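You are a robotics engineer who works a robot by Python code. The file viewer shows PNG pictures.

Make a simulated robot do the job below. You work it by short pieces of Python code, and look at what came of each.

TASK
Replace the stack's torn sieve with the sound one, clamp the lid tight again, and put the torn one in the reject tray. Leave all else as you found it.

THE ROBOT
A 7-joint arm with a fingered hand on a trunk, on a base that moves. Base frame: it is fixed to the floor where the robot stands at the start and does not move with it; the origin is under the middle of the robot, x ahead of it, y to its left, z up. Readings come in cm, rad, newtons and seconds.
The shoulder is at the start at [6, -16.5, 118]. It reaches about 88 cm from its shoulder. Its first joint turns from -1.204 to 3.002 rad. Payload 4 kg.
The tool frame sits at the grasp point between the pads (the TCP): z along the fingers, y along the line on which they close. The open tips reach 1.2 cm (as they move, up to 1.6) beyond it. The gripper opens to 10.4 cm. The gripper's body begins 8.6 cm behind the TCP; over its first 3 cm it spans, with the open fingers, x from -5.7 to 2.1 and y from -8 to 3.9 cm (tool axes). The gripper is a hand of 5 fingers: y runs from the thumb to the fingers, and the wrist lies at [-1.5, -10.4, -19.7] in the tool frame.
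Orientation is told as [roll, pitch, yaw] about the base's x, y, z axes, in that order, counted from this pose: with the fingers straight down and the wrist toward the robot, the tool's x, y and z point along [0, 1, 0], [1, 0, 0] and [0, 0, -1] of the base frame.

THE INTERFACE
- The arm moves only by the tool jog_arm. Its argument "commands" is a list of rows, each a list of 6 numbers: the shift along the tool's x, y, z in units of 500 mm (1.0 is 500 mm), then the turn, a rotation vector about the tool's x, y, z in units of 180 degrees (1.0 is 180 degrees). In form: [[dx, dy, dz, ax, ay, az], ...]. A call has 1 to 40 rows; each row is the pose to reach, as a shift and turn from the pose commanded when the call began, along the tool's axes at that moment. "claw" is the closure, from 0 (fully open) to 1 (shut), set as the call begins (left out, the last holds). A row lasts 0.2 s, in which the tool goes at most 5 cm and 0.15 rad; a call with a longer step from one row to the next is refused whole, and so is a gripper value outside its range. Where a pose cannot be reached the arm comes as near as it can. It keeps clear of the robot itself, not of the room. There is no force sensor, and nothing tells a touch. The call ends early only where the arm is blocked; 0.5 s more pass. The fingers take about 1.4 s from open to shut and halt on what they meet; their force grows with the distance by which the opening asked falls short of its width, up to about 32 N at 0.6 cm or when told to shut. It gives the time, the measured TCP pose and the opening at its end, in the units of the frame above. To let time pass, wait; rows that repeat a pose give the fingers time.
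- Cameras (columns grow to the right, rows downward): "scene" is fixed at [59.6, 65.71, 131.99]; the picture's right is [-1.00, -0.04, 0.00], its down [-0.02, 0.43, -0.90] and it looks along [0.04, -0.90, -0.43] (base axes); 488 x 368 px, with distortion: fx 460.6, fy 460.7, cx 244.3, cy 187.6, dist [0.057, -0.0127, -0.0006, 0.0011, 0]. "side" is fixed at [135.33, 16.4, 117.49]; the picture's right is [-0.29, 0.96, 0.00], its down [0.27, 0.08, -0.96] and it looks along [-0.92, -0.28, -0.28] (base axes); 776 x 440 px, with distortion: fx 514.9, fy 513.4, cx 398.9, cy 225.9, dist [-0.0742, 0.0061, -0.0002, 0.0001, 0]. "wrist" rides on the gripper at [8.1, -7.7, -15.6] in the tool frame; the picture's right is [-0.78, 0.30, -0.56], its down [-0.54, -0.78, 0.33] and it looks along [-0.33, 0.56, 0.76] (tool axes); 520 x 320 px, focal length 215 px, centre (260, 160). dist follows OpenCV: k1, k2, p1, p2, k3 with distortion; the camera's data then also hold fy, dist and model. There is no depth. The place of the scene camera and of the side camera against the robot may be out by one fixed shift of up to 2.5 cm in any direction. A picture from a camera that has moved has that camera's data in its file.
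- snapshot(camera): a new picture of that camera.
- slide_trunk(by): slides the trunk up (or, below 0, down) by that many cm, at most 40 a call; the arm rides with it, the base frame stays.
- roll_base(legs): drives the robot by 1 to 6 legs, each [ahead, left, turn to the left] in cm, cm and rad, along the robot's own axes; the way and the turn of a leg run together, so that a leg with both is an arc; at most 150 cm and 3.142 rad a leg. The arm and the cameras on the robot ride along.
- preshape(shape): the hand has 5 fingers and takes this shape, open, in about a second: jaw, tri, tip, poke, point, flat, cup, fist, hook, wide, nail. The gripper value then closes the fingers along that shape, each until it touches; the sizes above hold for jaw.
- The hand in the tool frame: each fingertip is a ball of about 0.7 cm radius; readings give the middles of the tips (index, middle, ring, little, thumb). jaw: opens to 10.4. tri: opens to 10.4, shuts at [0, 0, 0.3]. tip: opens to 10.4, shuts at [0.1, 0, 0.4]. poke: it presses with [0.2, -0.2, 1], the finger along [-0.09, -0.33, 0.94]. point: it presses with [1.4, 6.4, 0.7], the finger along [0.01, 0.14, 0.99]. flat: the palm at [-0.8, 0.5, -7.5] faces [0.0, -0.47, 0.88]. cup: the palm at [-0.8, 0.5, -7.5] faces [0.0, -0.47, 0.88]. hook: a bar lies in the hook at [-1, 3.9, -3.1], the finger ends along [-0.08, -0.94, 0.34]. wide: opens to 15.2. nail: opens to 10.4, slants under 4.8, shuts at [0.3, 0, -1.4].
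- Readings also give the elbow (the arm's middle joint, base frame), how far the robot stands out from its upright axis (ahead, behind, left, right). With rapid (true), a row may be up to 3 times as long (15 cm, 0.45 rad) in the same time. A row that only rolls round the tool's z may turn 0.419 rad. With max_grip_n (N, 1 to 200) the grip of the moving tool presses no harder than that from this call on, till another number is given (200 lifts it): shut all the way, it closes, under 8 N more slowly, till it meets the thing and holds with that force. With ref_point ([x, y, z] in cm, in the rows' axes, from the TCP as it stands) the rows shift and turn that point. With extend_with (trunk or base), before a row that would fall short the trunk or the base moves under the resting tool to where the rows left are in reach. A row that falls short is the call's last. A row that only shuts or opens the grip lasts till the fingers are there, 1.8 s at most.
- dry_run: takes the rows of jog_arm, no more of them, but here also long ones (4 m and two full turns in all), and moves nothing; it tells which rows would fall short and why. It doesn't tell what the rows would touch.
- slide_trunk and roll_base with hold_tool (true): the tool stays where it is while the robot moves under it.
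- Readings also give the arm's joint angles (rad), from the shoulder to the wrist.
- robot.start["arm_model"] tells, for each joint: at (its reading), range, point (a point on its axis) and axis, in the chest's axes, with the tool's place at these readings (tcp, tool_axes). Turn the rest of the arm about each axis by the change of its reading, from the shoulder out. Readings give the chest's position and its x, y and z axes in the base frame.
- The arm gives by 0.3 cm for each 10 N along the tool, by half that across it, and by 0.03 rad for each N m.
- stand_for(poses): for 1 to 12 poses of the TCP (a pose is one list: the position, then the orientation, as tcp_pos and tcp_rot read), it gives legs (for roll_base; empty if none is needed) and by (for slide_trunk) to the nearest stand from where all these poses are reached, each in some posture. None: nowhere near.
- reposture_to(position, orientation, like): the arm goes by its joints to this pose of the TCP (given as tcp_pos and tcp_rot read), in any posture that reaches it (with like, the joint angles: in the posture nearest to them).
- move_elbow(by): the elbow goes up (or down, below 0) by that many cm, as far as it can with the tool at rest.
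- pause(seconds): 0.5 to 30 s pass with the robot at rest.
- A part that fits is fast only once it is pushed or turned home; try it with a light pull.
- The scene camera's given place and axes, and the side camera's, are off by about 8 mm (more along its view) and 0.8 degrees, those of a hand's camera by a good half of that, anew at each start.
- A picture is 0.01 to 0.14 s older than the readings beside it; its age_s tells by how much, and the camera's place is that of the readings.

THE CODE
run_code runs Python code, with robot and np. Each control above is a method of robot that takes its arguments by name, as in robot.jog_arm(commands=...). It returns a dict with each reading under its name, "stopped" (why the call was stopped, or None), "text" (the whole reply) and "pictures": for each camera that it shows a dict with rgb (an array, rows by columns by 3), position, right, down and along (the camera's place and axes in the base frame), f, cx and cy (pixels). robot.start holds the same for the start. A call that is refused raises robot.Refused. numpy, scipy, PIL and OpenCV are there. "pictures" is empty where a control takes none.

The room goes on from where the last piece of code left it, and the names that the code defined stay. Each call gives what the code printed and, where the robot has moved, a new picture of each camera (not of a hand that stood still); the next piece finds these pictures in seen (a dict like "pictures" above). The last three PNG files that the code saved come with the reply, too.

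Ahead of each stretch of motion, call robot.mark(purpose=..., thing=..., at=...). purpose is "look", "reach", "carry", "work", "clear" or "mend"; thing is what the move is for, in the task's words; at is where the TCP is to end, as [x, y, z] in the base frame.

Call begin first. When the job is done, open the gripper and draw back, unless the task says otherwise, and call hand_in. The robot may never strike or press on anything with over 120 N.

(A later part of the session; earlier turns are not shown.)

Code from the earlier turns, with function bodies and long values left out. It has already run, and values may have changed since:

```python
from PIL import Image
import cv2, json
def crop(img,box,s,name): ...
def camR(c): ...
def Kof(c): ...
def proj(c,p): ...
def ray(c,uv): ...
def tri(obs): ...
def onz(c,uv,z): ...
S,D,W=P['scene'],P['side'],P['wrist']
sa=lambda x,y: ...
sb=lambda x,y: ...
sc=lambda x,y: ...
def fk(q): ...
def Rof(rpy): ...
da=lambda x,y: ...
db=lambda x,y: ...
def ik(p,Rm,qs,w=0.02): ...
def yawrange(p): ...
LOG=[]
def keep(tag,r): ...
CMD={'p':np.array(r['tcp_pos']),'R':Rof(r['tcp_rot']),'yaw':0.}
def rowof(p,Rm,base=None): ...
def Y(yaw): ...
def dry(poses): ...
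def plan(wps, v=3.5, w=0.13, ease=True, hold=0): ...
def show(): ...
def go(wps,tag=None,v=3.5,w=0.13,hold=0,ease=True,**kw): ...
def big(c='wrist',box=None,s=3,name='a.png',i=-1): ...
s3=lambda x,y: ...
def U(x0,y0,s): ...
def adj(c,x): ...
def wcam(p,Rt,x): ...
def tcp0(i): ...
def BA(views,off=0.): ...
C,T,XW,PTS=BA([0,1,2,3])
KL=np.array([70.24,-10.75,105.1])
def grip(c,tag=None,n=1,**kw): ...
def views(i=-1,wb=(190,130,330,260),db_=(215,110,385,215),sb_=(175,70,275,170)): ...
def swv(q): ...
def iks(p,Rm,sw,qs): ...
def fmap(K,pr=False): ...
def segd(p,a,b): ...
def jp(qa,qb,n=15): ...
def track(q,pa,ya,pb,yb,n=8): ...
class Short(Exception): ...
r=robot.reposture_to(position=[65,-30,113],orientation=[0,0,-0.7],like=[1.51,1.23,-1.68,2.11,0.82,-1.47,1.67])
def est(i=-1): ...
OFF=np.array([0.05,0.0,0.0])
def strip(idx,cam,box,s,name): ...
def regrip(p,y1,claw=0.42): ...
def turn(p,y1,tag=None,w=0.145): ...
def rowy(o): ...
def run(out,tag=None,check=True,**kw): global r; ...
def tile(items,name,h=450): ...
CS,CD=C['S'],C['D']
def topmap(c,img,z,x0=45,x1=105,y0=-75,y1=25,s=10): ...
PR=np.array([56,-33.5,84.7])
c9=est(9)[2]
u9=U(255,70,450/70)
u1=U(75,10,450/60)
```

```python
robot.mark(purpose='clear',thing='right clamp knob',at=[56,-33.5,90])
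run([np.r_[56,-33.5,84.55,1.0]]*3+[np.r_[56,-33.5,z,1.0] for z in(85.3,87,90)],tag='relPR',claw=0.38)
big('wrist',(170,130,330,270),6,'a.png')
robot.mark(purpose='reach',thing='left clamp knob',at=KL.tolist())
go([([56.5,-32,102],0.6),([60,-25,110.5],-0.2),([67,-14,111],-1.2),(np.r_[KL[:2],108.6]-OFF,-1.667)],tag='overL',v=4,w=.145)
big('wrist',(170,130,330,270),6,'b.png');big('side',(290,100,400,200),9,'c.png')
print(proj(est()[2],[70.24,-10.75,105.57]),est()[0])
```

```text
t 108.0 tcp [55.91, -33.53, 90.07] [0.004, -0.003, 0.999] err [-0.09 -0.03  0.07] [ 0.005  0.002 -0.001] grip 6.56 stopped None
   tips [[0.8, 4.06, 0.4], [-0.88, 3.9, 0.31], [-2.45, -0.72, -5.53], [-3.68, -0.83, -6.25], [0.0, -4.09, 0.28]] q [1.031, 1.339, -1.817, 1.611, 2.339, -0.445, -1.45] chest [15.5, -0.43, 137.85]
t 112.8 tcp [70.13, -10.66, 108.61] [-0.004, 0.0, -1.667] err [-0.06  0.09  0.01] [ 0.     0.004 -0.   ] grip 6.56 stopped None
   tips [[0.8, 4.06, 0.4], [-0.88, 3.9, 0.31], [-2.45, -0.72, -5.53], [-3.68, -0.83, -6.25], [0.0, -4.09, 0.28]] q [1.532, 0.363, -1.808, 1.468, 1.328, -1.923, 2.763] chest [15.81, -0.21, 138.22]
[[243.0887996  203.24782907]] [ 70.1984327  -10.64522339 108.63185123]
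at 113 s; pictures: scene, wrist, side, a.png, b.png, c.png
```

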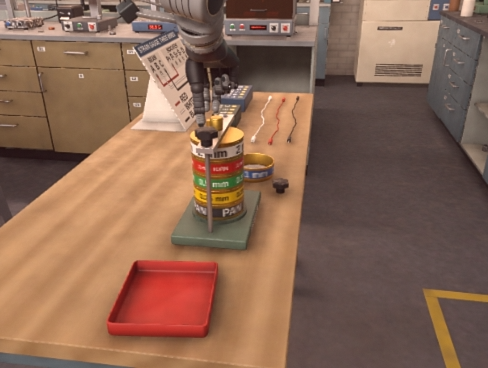

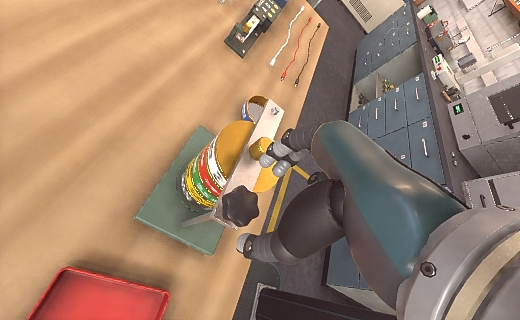

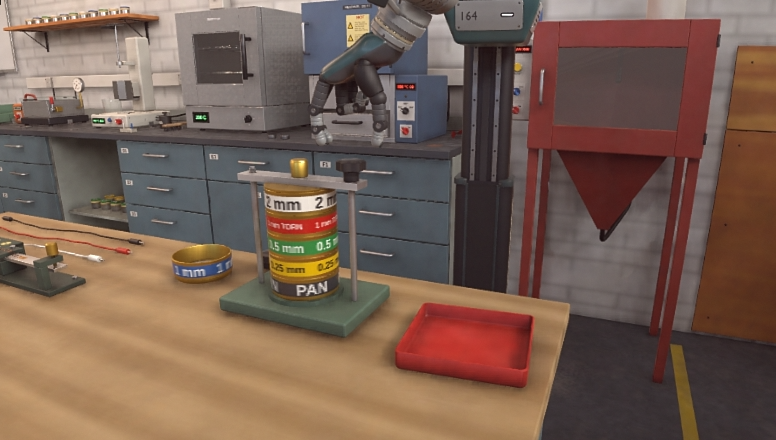

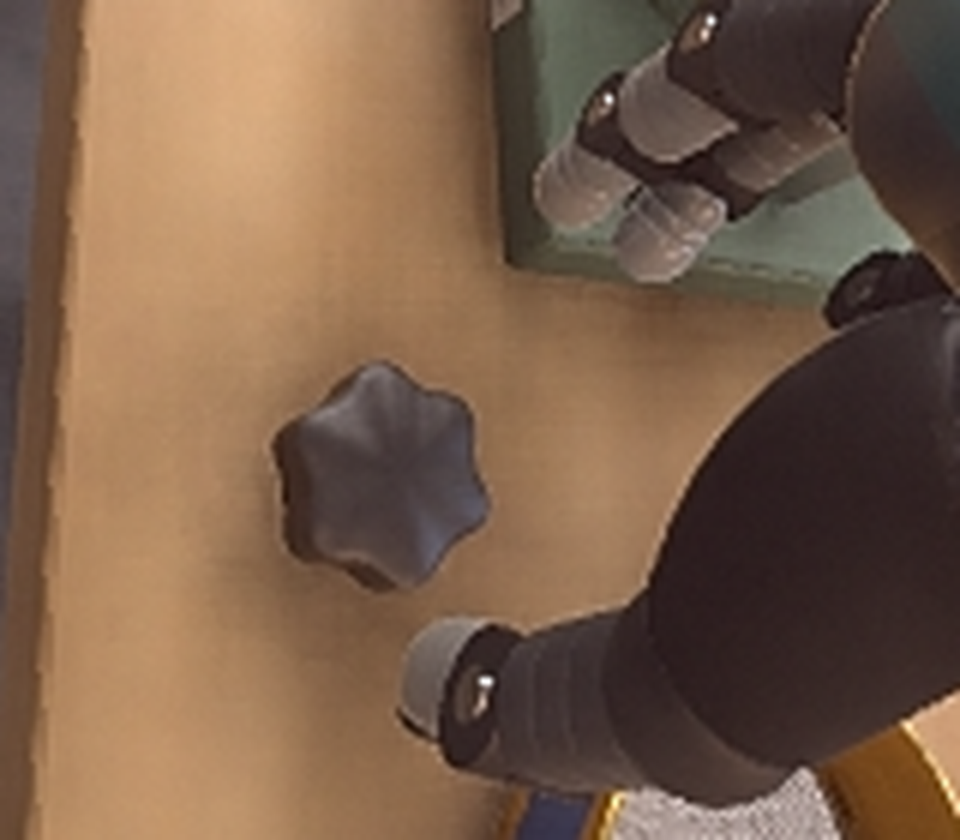

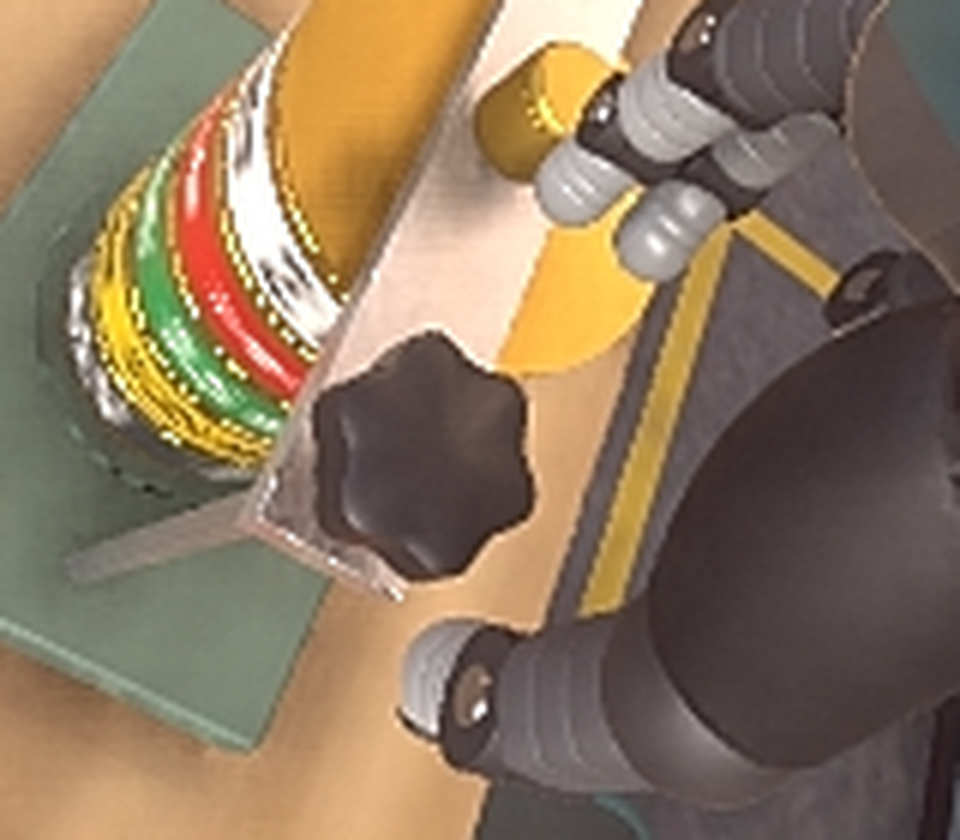

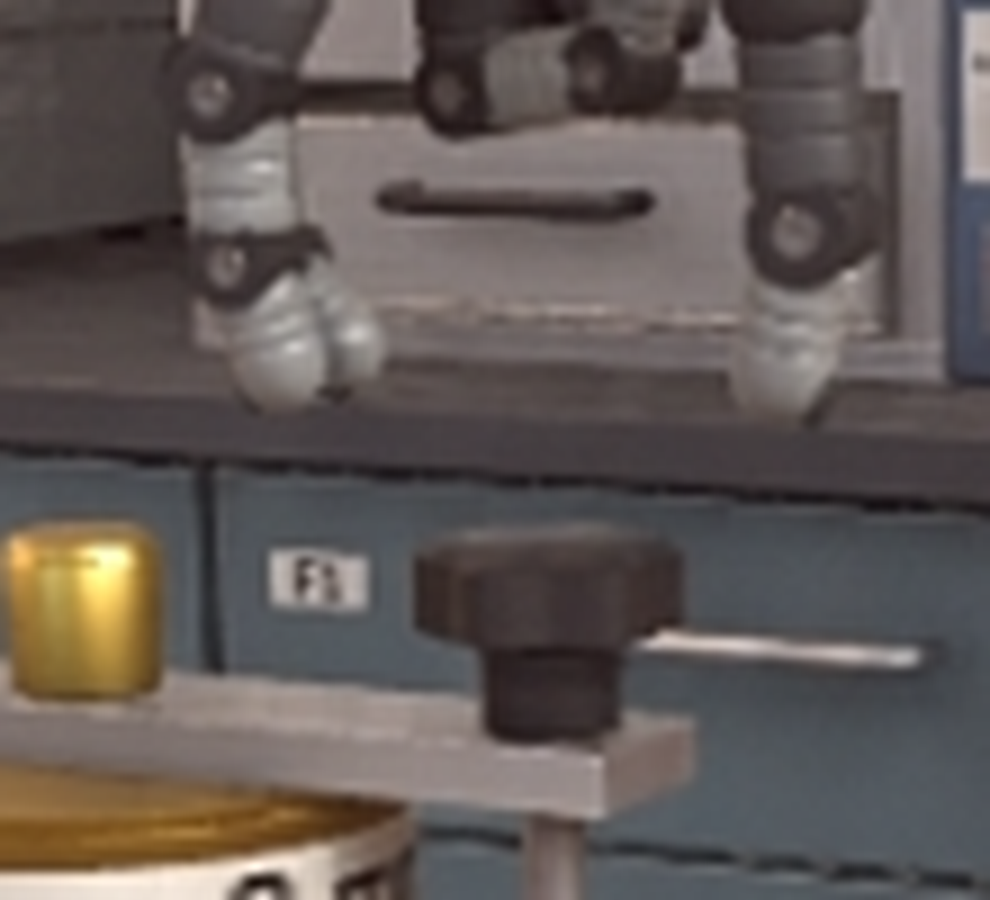

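```python
OFF=np.array([0.03,0.03,0.0])
go([(KL-OFF,-1.667)],v=1.8)
grip(1.0,'gripL')
assert 2.0<r['grip_width']<4.2
robot.mark(purpose='work',thing='left clamp knob: unscrew',at=(KL+[0,0,.8]).tolist())
turn(KL-OFF+[0,0,.2],3.05,'turnL1')
strip([0,-2,-1],'side',(328,145,372,190),11,'a.png');strip([-2,-1],'wrist',(220,150,310,240),7,'b.png')
```

```text
t 113.7 tcp [70.18, -10.54, 104.93] [-0.004, 0.0, -1.665] err [-0.03  0.24 -0.17] [0.    0.004 0.002] grip 6.56 stopped None
   tips [[0.8, 4.06, 0.4], [-0.88, 3.9, 0.31], [-2.45, -0.72, -5.53], [-3.68, -0.83, -6.25], [0.0, -4.09, 0.28]] q [1.51, 0.337, -1.885, 1.429, 1.33, -1.838, 2.779] chest [15.83, -0.2, 138.22]
t 115.4 tcp [69.98, -10.72, 104.98] [-0.004, 0.0, -1.665] err [-0.23  0.06 -0.12] [0.    0.004 0.002] grip 3.32 stopped None
   tips [[0.75, 2.19, 0.42], [-0.86, 2.04, 0.44], [-2.52, -0.65, -5.51], [-3.61, -0.8, -6.2], [-0.02, -2.71, 0.26]] q [1.51, 0.337, -1.885, 1.428, 1.328, -1.838, 2.777] chest [15.81, -0.23, 138.21]
t 122.8 tcp [70.18, -10.6, 105.06] [-0.003, -0.001, 3.052] err [-0.03  0.18 -0.24] [0.003 0.001 0.002] grip 2.55 stopped None
   tips [[0.69, 2.22, 0.39], [-1.06, 2.1, 0.4], [-2.53, -0.37, -6.67], [-3.71, -0.63, -7.04], [-0.32, -2.45, 0.19]] q [1.457, 0.326, -1.82, 0.923, 2.061, -1.785, -2.471] chest [15.73, -0.17, 138.3]
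at 123 s; pictures: scene, wrist, side, a.png, b.png
```

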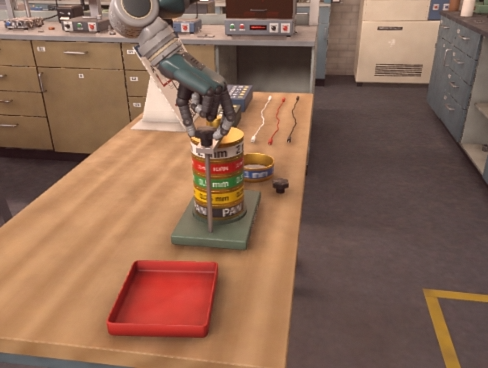

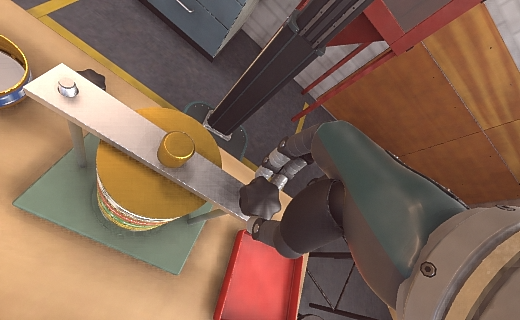

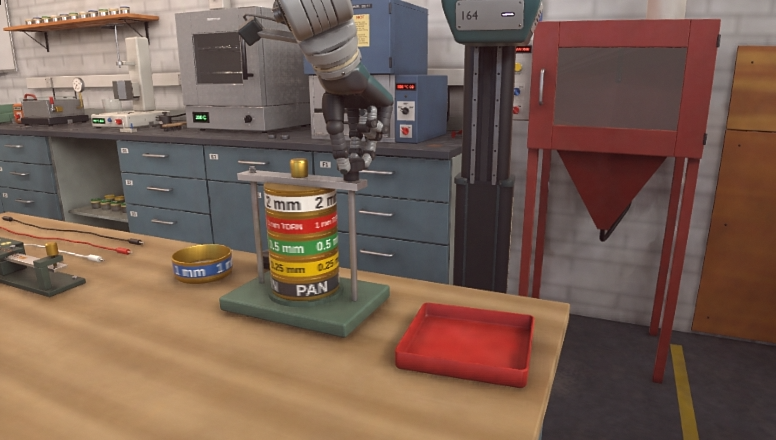

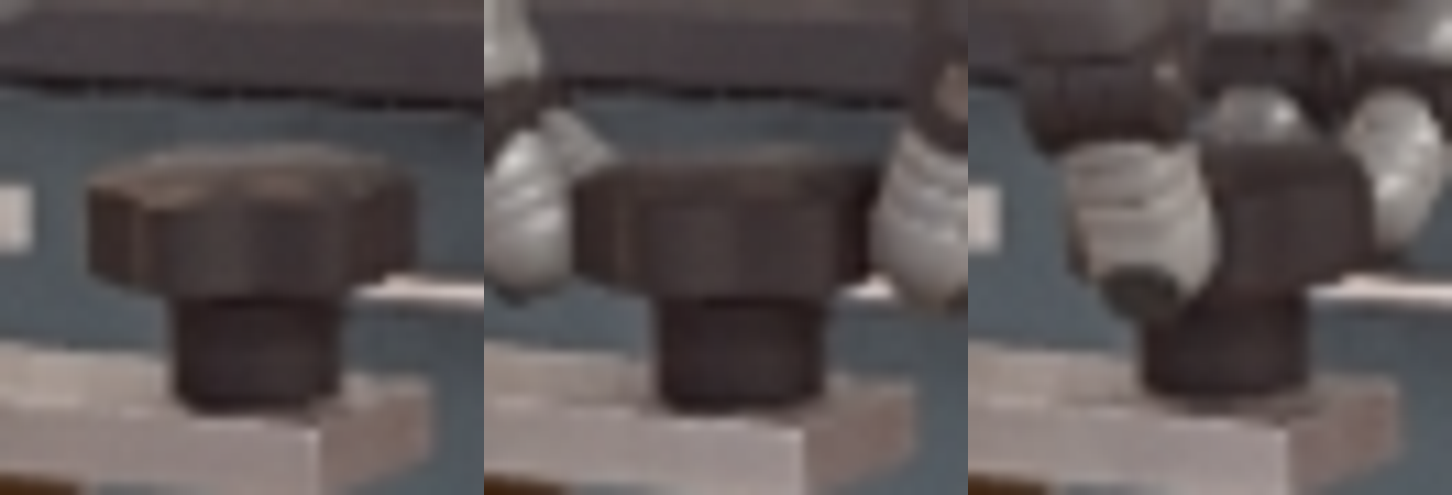

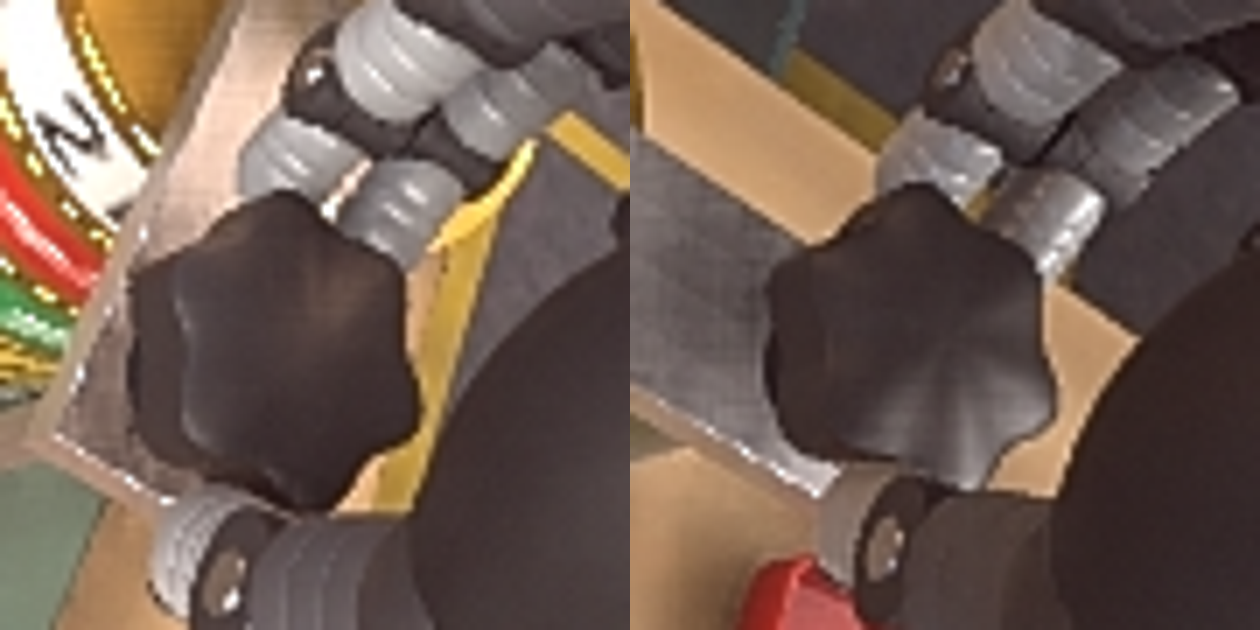

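```python
h=.15
for k in(2,3,4):
    regrip(KL-OFF+[0,0,h+.05],3.05-4.189)
    assert 2.0<r['grip_width']<4.2
    h+=.133
    turn(KL-OFF+[0,0,h+.25],3.05,'turnL%d'%k)
strip([-3,-2,-1],'side',(328,145,372,190),11,'a.png');strip([-2,-1],'wrist',(220,150,310,240),7,'b.png')
```

```text
t 128.0 tcp [70.14, -10.75, 105.43] [-0.001, 0.006, -1.143] err [-0.07  0.03  0.13] [ 0.005  0.003 -0.004] grip 6.13 stopped None
   tips [[0.85, 3.72, 0.38], [-0.82, 3.7, 0.38], [-2.57, -0.65, -5.67], [-3.7, -0.85, -6.18], [0.02, -3.77, 0.27]] q [1.456, 0.471, -1.808, 1.677, 0.997, -1.772, 2.398] chest [15.65, -0.35, 138.19]
t 130.5 tcp [70.18, -10.76, 105.29] [-0.001, 0.007, -1.137] err [-0.03  0.02 -0.01] [0.006 0.004 0.002] grip 2.55 stopped None
   tips [[0.85, 2.25, 0.4], [-0.92, 2.02, 0.38], [-2.47, -0.62, -6.4], [-3.69, -0.62, -6.94], [-0.21, -2.55, 0.29]] q [1.456, 0.471, -1.81, 1.677, 0.997, -1.768, 2.395] chest [15.64, -0.32, 138.19]
t 137.1 tcp [70.21, -10.36, 105.5] [-0.011, 0.002, 3.049] err [ 0.    0.42 -0.13] [ 0.011 -0.003 -0.001] grip 2.52 stopped None
   tips [[0.82, 2.39, 0.38], [-0.93, 2.09, 0.33], [-2.42, -0.47, -6.59], [-3.69, -0.62, -6.94], [-0.04, -2.41, 0.28]] q [1.475, 0.339, -1.827, 0.946, 2.077, -1.778, -2.463] chest [15.87, -0.07, 138.01]
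t 141.8 tcp [70.16, -10.78, 105.43] [0.002, 0.002, -1.14] err [-0.05  0.   -0.  ] [ 0.003 -0.001 -0.001] grip 6.09 stopped None
   tips [[0.83, 3.67, 0.33], [-0.9, 3.74, 0.43], [-2.5, -0.7, -5.47], [-3.64, -0.8, -6.19], [0.02, -3.91, 0.33]] q [1.464, 0.468, -1.817, 1.679, 1.0, -1.77, 2.402] chest [15.64, -0.29, 138.16]
t 144.4 tcp [70.2, -10.63, 105.42] [0.004, 0.002, -1.138] err [-0.01  0.15 -0.01] [ 0.003 -0.003  0.001] grip 2.55 stopped None
   tips [[0.76, 2.06, 0.47], [-1.05, 1.97, 0.38], [-2.53, -0.61, -6.43], [-3.68, -0.64, -7.03], [0.01, -2.52, 0.29]] q [1.464, 0.468, -1.815, 1.681, 0.998, -1.768, 2.402] chest [15.77, -0.12, 138.27]
t 150.9 tcp [70.17, -10.47, 105.67] [-0.006, -0.006, 3.047] err [-0.04  0.31 -0.1 ] [ 0.007  0.005 -0.003] grip 2.44 stopped None
   tips [[0.77, 2.17, 0.33], [-0.86, 2.13, 0.42], [-2.51, -0.52, -6.51], [-3.69, -0.56, -7.16], [-0.06, -2.46, 0.24]] q [1.475, 0.332, -1.836, 0.934, 2.086, -1.784, -2.466] chest [15.81, -0.11, 138.16]
t 155.1 tcp [70.24, -10.93, 105.58] [-0.003, 0.002, -1.143] err [ 0.03 -0.15  0.01] [ 0.001  0.004 -0.004] grip 6.07 stopped None
   tips [[0.94, 3.71, 0.44], [-0.82, 3.8, 0.29], [-2.53, -0.69, -5.65], [-3.62, -0.88, -6.19], [0.0, -3.85, 0.3]] q [1.45, 0.471, -1.799, 1.674, 0.99, -1.78, 2.389] chest [15.77, -0.33, 138.44]
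t 156.8 tcp [70.27, -10.77, 105.53] [-0.002, 0.004, -1.138] err [ 0.06  0.01 -0.04] [0.003 0.003 0.001] grip 3.22 stopped None
   tips [[0.79, 1.97, 0.35], [-0.93, 1.94, 0.35], [-2.48, -0.69, -5.73], [-3.63, -0.78, -6.29], [-0.06, -2.68, 0.32]] q [1.45, 0.471, -1.801, 1.676, 0.986, -1.777, 2.389] chest [15.78, -0.35, 138.43]
t 163.4 tcp [70.14, -10.34, 105.68] [-0.007, -0.002, 3.055] err [-0.07  0.44 -0.22] [0.007 0.001 0.005] grip 2.3 stopped None
   tips [[0.89, 2.13, 0.46], [-1.31, 1.75, 0.41], [-2.49, -0.51, -6.5], [-3.64, -0.59, -7.0], [0.38, -2.54, 0.35]] q [1.482, 0.328, -1.843, 0.934, 2.089, -1.784, -2.473] chest [15.62, 0.07, 138.16]
at 163 s; pictures: scene, wrist, side, a.png, b.png
```

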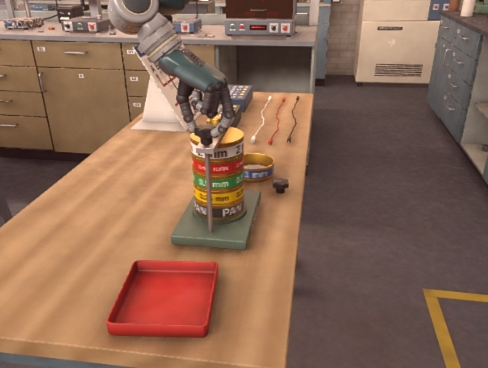

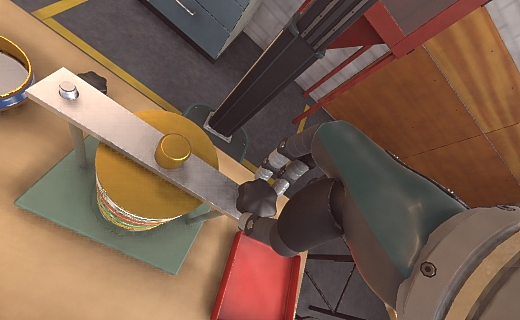

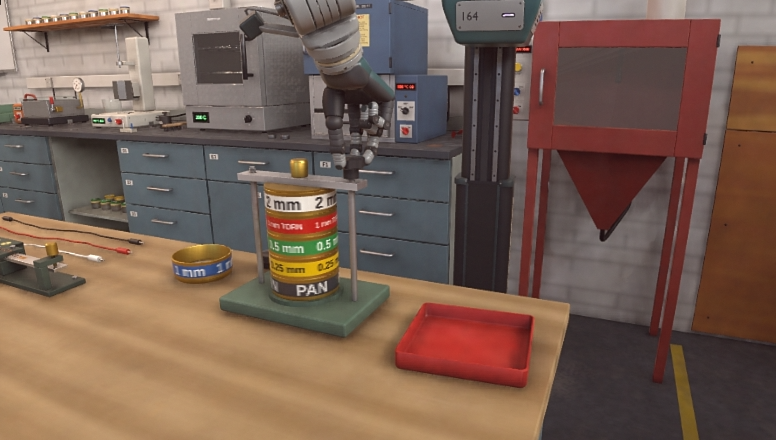

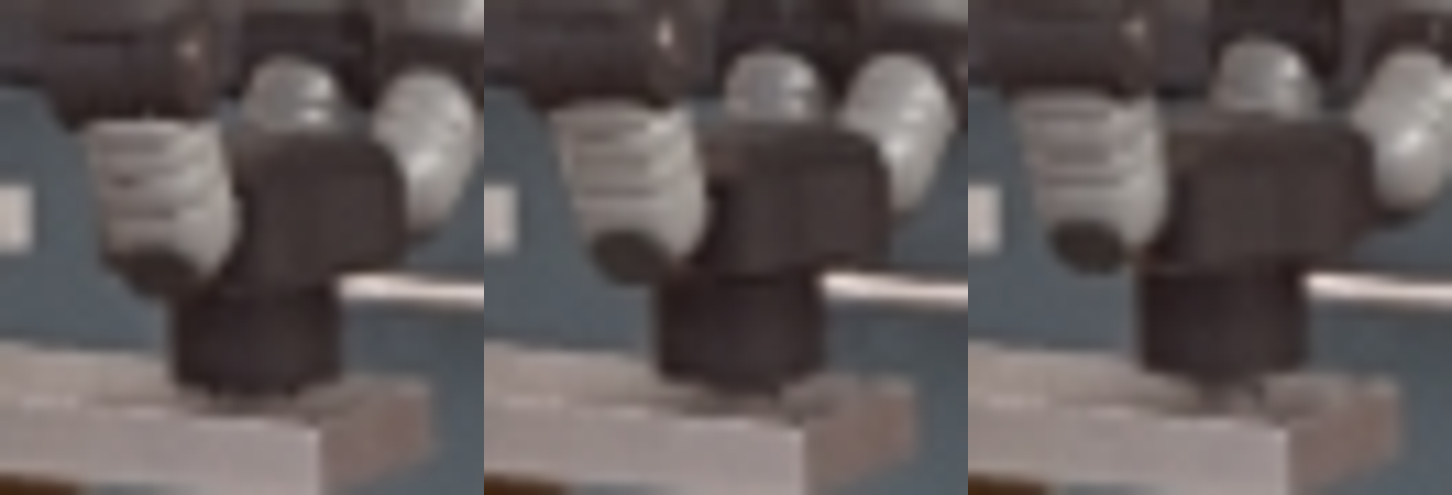

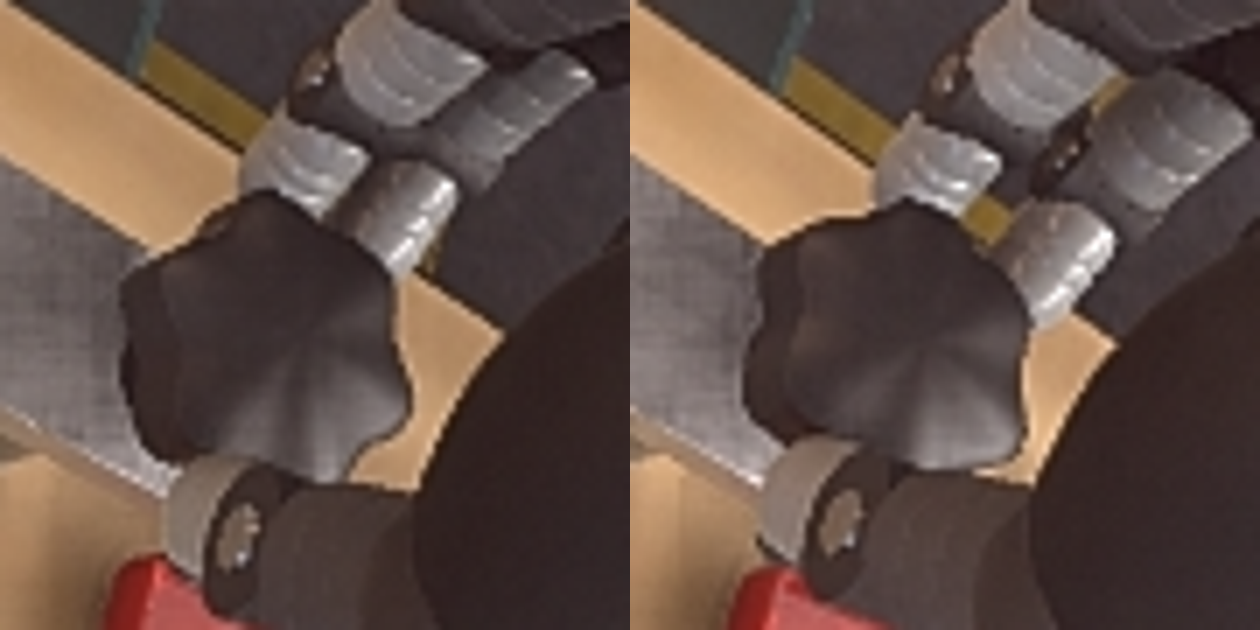

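```python
def plane(i,z,c0,half=3.,s=60,cam=None,img=None,marks=()):
    c=cam or est(i)[2];img=LOG[i]['pics']['wrist']['rgb'] if img is None else img
    n=int(2*half*s);g=half-(np.arange(n)+.5)/s
    xs,ys=np.meshgrid(c0[0]+g,c0[1]+g,indexing='ij')
    uv=proj(c,np.c_[xs.ravel(),ys.ravel(),np.full(xs.size,z)]).reshape(n,n,2).astype(np.float32)
    im=cv2.remap(img,uv[...,0],uv[...,1],cv2.INTER_CUBIC)
    im=np.ascontiguousarray(im)
    return im
def starov(im,ang,s=60,c=None,col=(0,255,0)):
    n=im.shape[0];t=np.linspace(0,2*np.pi,200);rr=1.88+.2*np.cos(6*(t-ang))
    c=c or (0,0)
    pts=np.c_[n/2-(rr*np.sin(t)+c[1])*s,n/2-(rr*np.cos(t)+c[0])*s].astype(np.int32)
    cv2.polylines(im,[pts],True,col,1);cv2.drawMarker(im,(n//2,n//2),col,cv2.MARKER_CROSS,12);return im
def gam(im,g=.6):return (255*(im/255.)**g).astype(np.uint8)
print([(i,L['tag']) for i,L in enumerate(LOG)][17:])
ims=[starov(gam(plane(i,105.35+h_,KL)),LOG[i]['r']['tcp_rot'][2]+np.pi/6) for i,h_ in((-5,0),(-4,.15),(-2,.42),(-1,.55))]
Image.fromarray(np.concatenate(ims,1)).save('a.png')
```

```text
[(17, 'liftR'), (18, 'overPR'), (19, 'downPR'), (20, 'relPR'), (21, 'overL'), (22, 'gripL'), (23, 'turnL1'), (24, 'turnL2'), (25, 'turnL3'), (26, 'turnL4')]
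at 163 s; pictures: a.png
```

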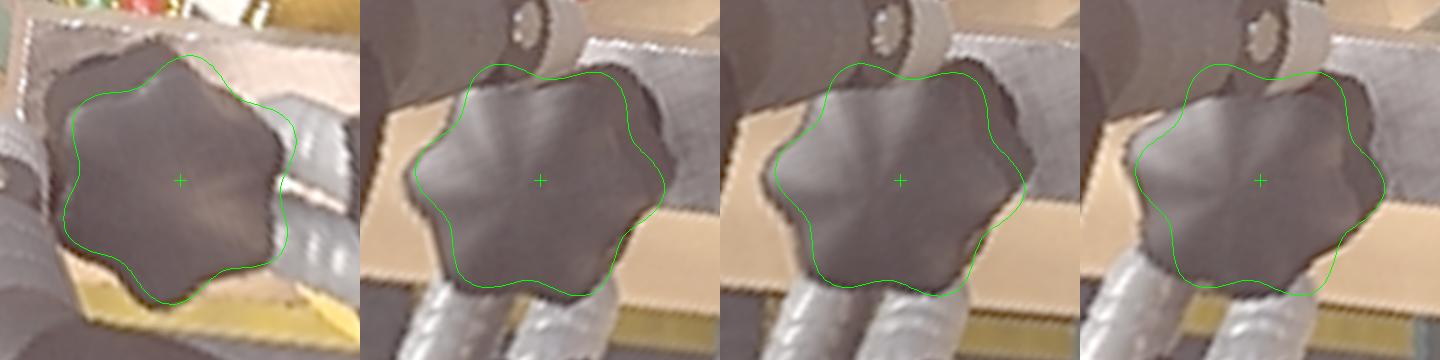

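```python
KL=np.array([70.2,-10.62,105.1])
regrip(KL-OFF+[0,0,.58],-1.33)
turn(KL-OFF+[0,-.1,.9],3.05,'turnL5')
regrip(KL-OFF+[0,0,.7],3.05-4.189)
turn(KL-OFF+[0,-.1,1.35],3.1,'turnL6')
strip([0,-2,-1],'side',(328,145,372,190),11,'a.png');strip([-2,-1],'wrist',(220,150,310,240),7,'b.png')
```

```text
t 167.9 tcp [70.15, -10.76, 105.75] [0.005, 0.004, -1.331] err [-0.02 -0.11  0.07] [ 0.005 -0.004 -0.001] grip 6.09 stopped None
   tips [[0.78, 3.75, 0.37], [-0.9, 3.71, 0.4], [-2.47, -0.69, -5.48], [-3.56, -0.8, -6.22], [0.06, -3.84, 0.32]] q [1.475, 0.422, -1.817, 1.604, 1.105, -1.824, 2.545] chest [15.66, -0.15, 138.25]
t 169.8 tcp [70.09, -10.67, 105.76] [0.004, 0.002, -1.327] err [-0.08 -0.02  0.08] [ 0.003 -0.003  0.003] grip 2.68 stopped None
   tips [[0.79, 2.23, 0.34], [-0.91, 2.15, 0.45], [-2.47, -0.68, -6.06], [-3.55, -0.78, -6.6], [0.03, -2.46, 0.3]] q [1.475, 0.422, -1.819, 1.604, 1.103, -1.822, 2.541] chest [15.62, -0.16, 138.25]
t 176.8 tcp [70.27, -10.26, 105.9] [-0.013, 0.004, 3.046] err [ 0.1   0.49 -0.1 ] [ 0.013 -0.005 -0.004] grip 2.44 stopped None
   tips [[1.06, 2.21, 0.4], [-0.91, 2.15, 0.45], [-2.45, -0.42, -6.62], [-3.71, -0.54, -7.04], [0.09, -2.37, 0.3]] q [1.482, 0.337, -1.831, 0.948, 2.086, -1.778, -2.461] chest [15.67, -0.02, 137.97]
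t 180.8 tcp [70.17, -10.8, 105.77] [0.005, 0.002, -1.14] err [ 0.   -0.15 -0.03] [ 0.004 -0.004 -0.001] grip 6.16 stopped None
   tips [[0.99, 3.71, 0.45], [-0.73, 3.68, 0.43], [-2.5, -0.61, -5.48], [-3.69, -0.82, -6.16], [-0.05, -3.84, 0.26]] q [1.445, 0.476, -1.787, 1.686, 0.981, -1.787, 2.393] chest [15.74, -0.24, 138.43]
t 182.7 tcp [70.01, -10.7, 105.73] [0.003, 0.004, -1.136] err [-0.16 -0.05 -0.07] [ 0.005 -0.001  0.003] grip 2.77 stopped None
   tips [[0.94, 2.18, 0.5], [-0.99, 2.1, 0.41], [-2.48, -0.66, -5.98], [-3.61, -0.67, -6.66], [0.05, -2.36, 0.29]] q [1.447, 0.475, -1.787, 1.686, 0.981, -1.787, 2.391] chest [15.71, -0.22, 138.43]
t 189.5 tcp [70.18, -10.78, 106.38] [-0.004, 0.0, 3.1] err [ 0.01 -0.03 -0.07] [ 0.004 -0.     0.   ] grip 2.61 stopped None
   tips [[0.68, 2.18, 0.4], [-1.19, 1.97, 0.44], [-2.53, -0.43, -6.67], [-3.63, -0.59, -6.96], [-0.09, -2.39, 0.35]] q [1.496, 0.326, -1.848, 0.946, 2.075, -1.803, -2.501] chest [15.86, -0.18, 138.2]
at 190 s; pictures: scene, wrist, side, a.png, b.png
```

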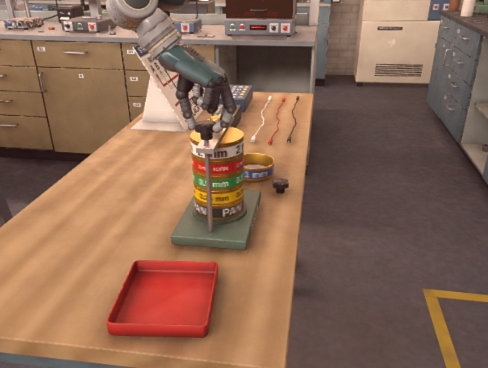

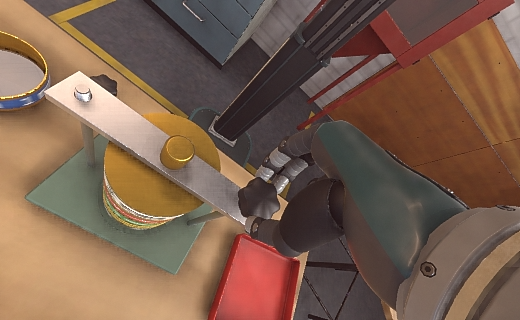

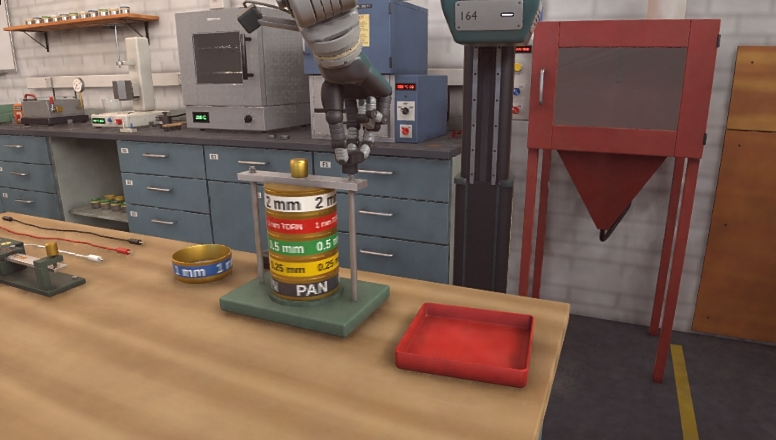

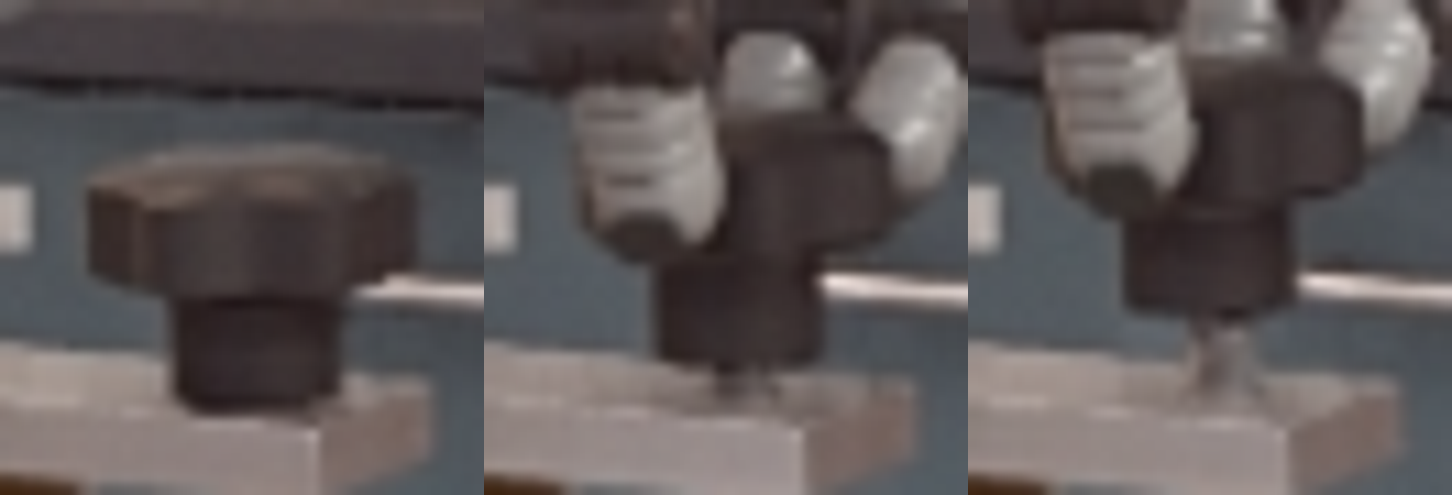

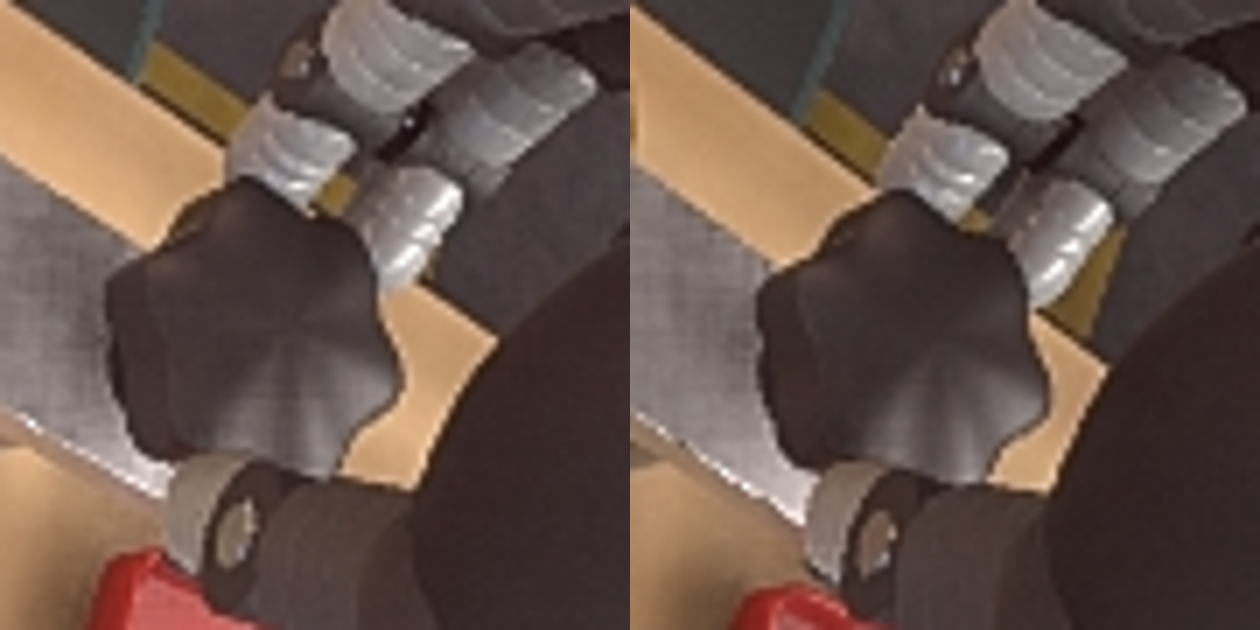

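```python
PL=np.array([58.4,-4.8,84.55])
robot.mark(purpose='carry',thing='left clamp knob: set it on the table',at=PL.tolist())
a=plan([(KL+[0,-.1,3.2],3.05)],v=1.0,ease=False)
sv=dict(CMD);CMD.update(p=a[-1][:3],yaw=a[-1][3])
b=plan([([67,-8.5,109.2],2.3),([60,-5,106],1.1),([58.4,-4.8,99],0.45),([58.4,-4.8,86],0.3)],v=3.5,w=.145)
CMD.update(sv)
run(a+b+[np.r_[58.4,-4.8,z,.3] for z in(85.3,84.85,84.55)],tag='downPL')
big('side',(360,225,460,315),9,'a.png');big('scene',(235,190,315,270),12,'b.png');big('wrist',(190,130,330,260),7,'c.png')
print(proj(CD,[58.4,-4.8,82.25]),proj(CS,[58.4,-4.8,82.25]))
```

```text
t 195.6 tcp [58.29, -4.81, 84.64] [-0.002, 0.0, 0.302] err [-0.11 -0.01  0.09] [-0.002 -0.001  0.002] grip 2.58 stopped None
   tips [[0.72, 2.08, 0.34], [-1.02, 1.99, 0.3], [-2.53, -0.43, -6.67], [-3.63, -0.59, -6.96], [-0.15, -2.47, 0.3]] q [0.899, 0.67, -1.857, 1.801, 0.063, -0.918, 1.524] chest [15.48, -0.38, 138.28]
[[414.27623022 289.40455842]] [[271.46901522 260.72445991]]
at 196 s; pictures: scene, wrist, side, a.png, b.png, c.png
```

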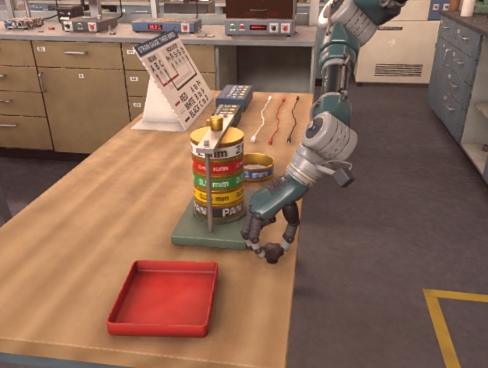

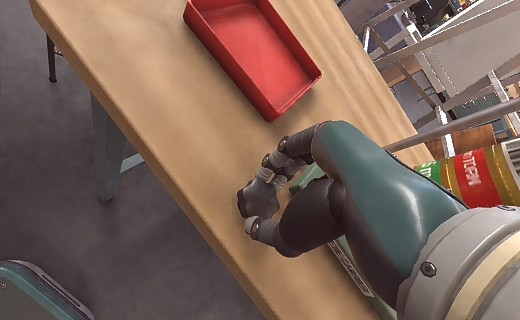

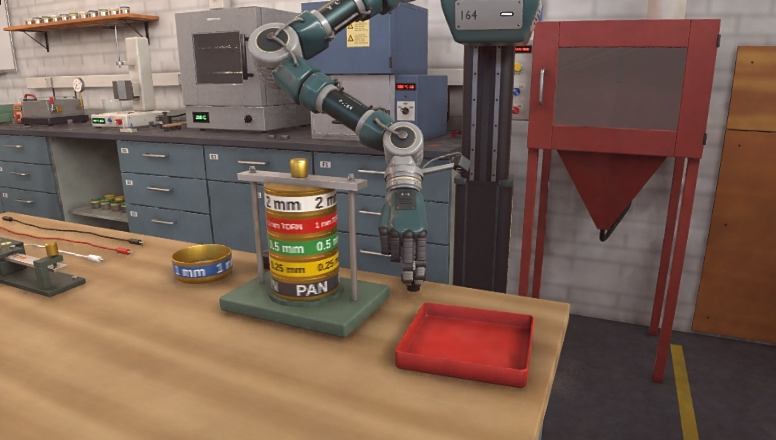

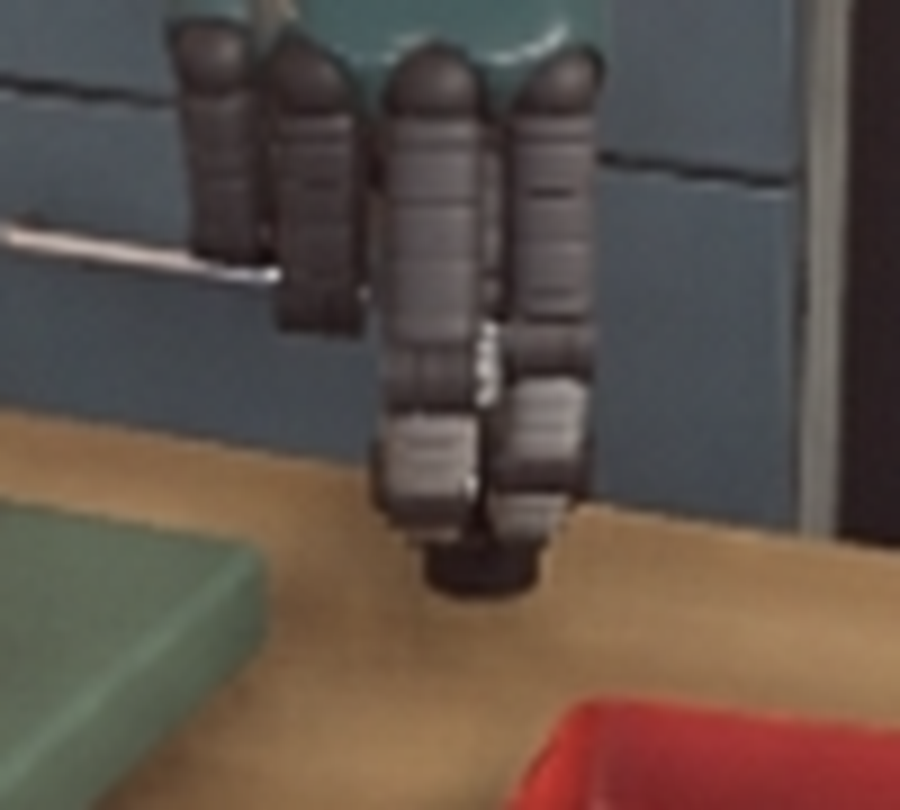

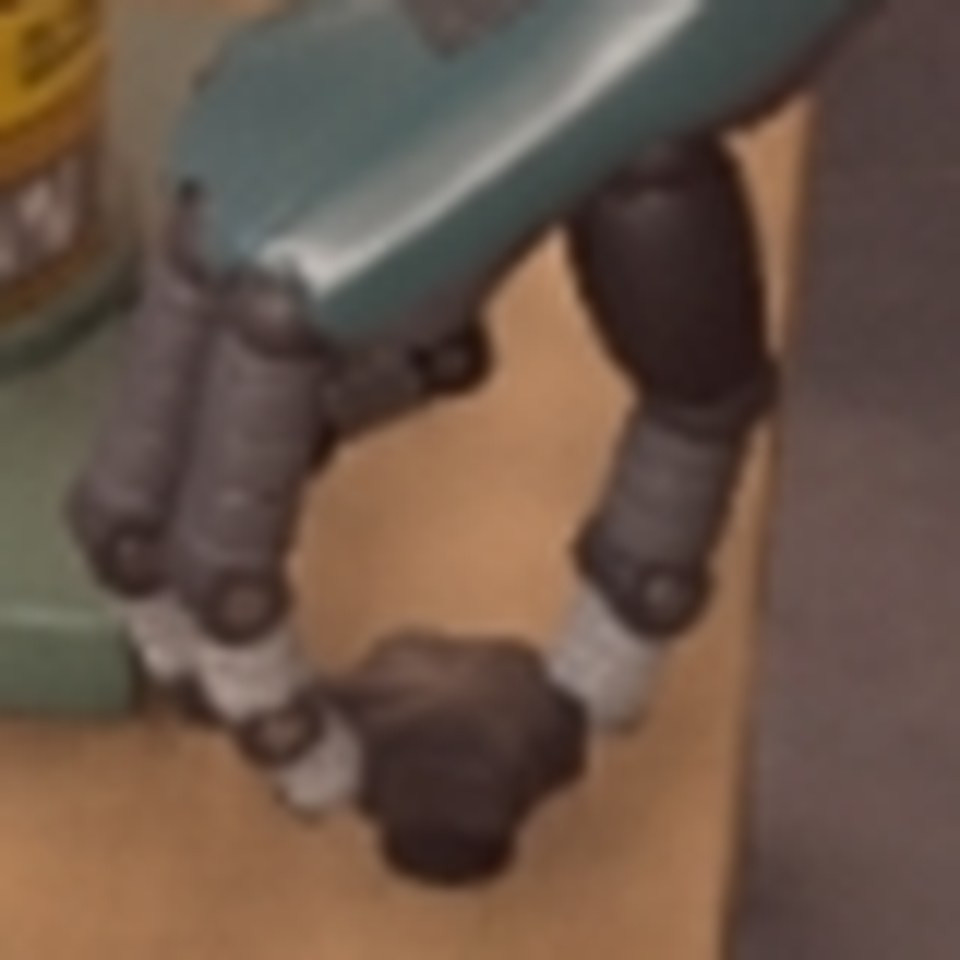

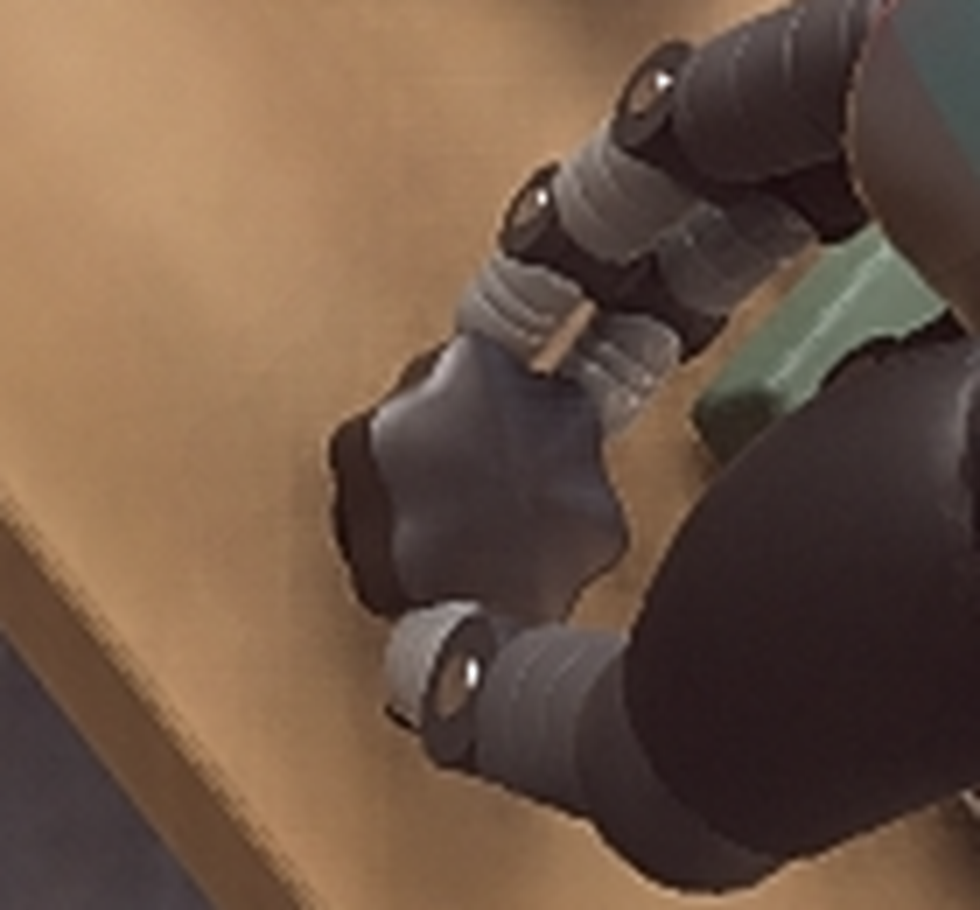

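```python
robot.mark(purpose='clear',thing='left clamp knob',at=[58.4,-4.8,90])
run([np.r_[PL,.3]]*3+[np.r_[PL[:2],z,.3] for z in(85.3,87,90)],tag='relPL',claw=0.45)
G=np.array([69.27,-19.07,104.35]);YB=-0.115
robot.mark(purpose='reach',thing='lid (its brass knob)',at=G.tolist())
go([([58.6,-5.5,102],0.2),([62,-11,108.5],0.05),([68,-17.8,109],YB),(np.r_[G[:2],107.3],YB)],tag='overG',v=4)
big('wrist',(100,80,340,270),5,'a.png');big('side',(225,110,385,210),7,'b.png')
Image.fromarray(np.concatenate([starov(gam(plane(-1,105.1,G)),0),starov(gam(plane(-1,103.75,KL)),0),starov(gam(plane(-2,84.85,PL)),.3+np.pi/6),starov(gam(plane(20,84.85,PR)),1+np.pi/6)],1)).save('c.png')
```

```text
t 198.9 tcp [58.31, -4.78, 89.98] [-0.002, 0.002, 0.302] err [-0.09  0.02 -0.02] [-0.003  0.001  0.002] grip 5.67 stopped None
   tips [[0.91, 3.6, 0.4], [-0.89, 3.61, 0.36], [-2.57, -0.64, -5.53], [-3.6, -0.81, -6.19], [-0.02, -3.73, 0.19]] q [0.986, 0.728, -1.843, 1.957, 0.161, -1.007, 1.47] chest [15.66, -0.47, 138.36]
t 202.3 tcp [69.36, -19.1, 107.46] [-0.001, 0.0, -0.117] err [ 0.09 -0.03  0.16] [-0.001  0.    -0.002] grip 5.67 stopped None
   tips [[0.91, 3.6, 0.4], [-0.89, 3.61, 0.36], [-2.57, -0.64, -5.53], [-3.6, -0.81, -6.19], [-0.02, -3.73, 0.19]] q [1.339, 1.025, -1.634, 2.009, 0.712, -1.161, 1.318] chest [15.58, -0.42, 138.31]
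at 202 s; pictures: scene, wrist, side, a.png, b.png, c.png
```

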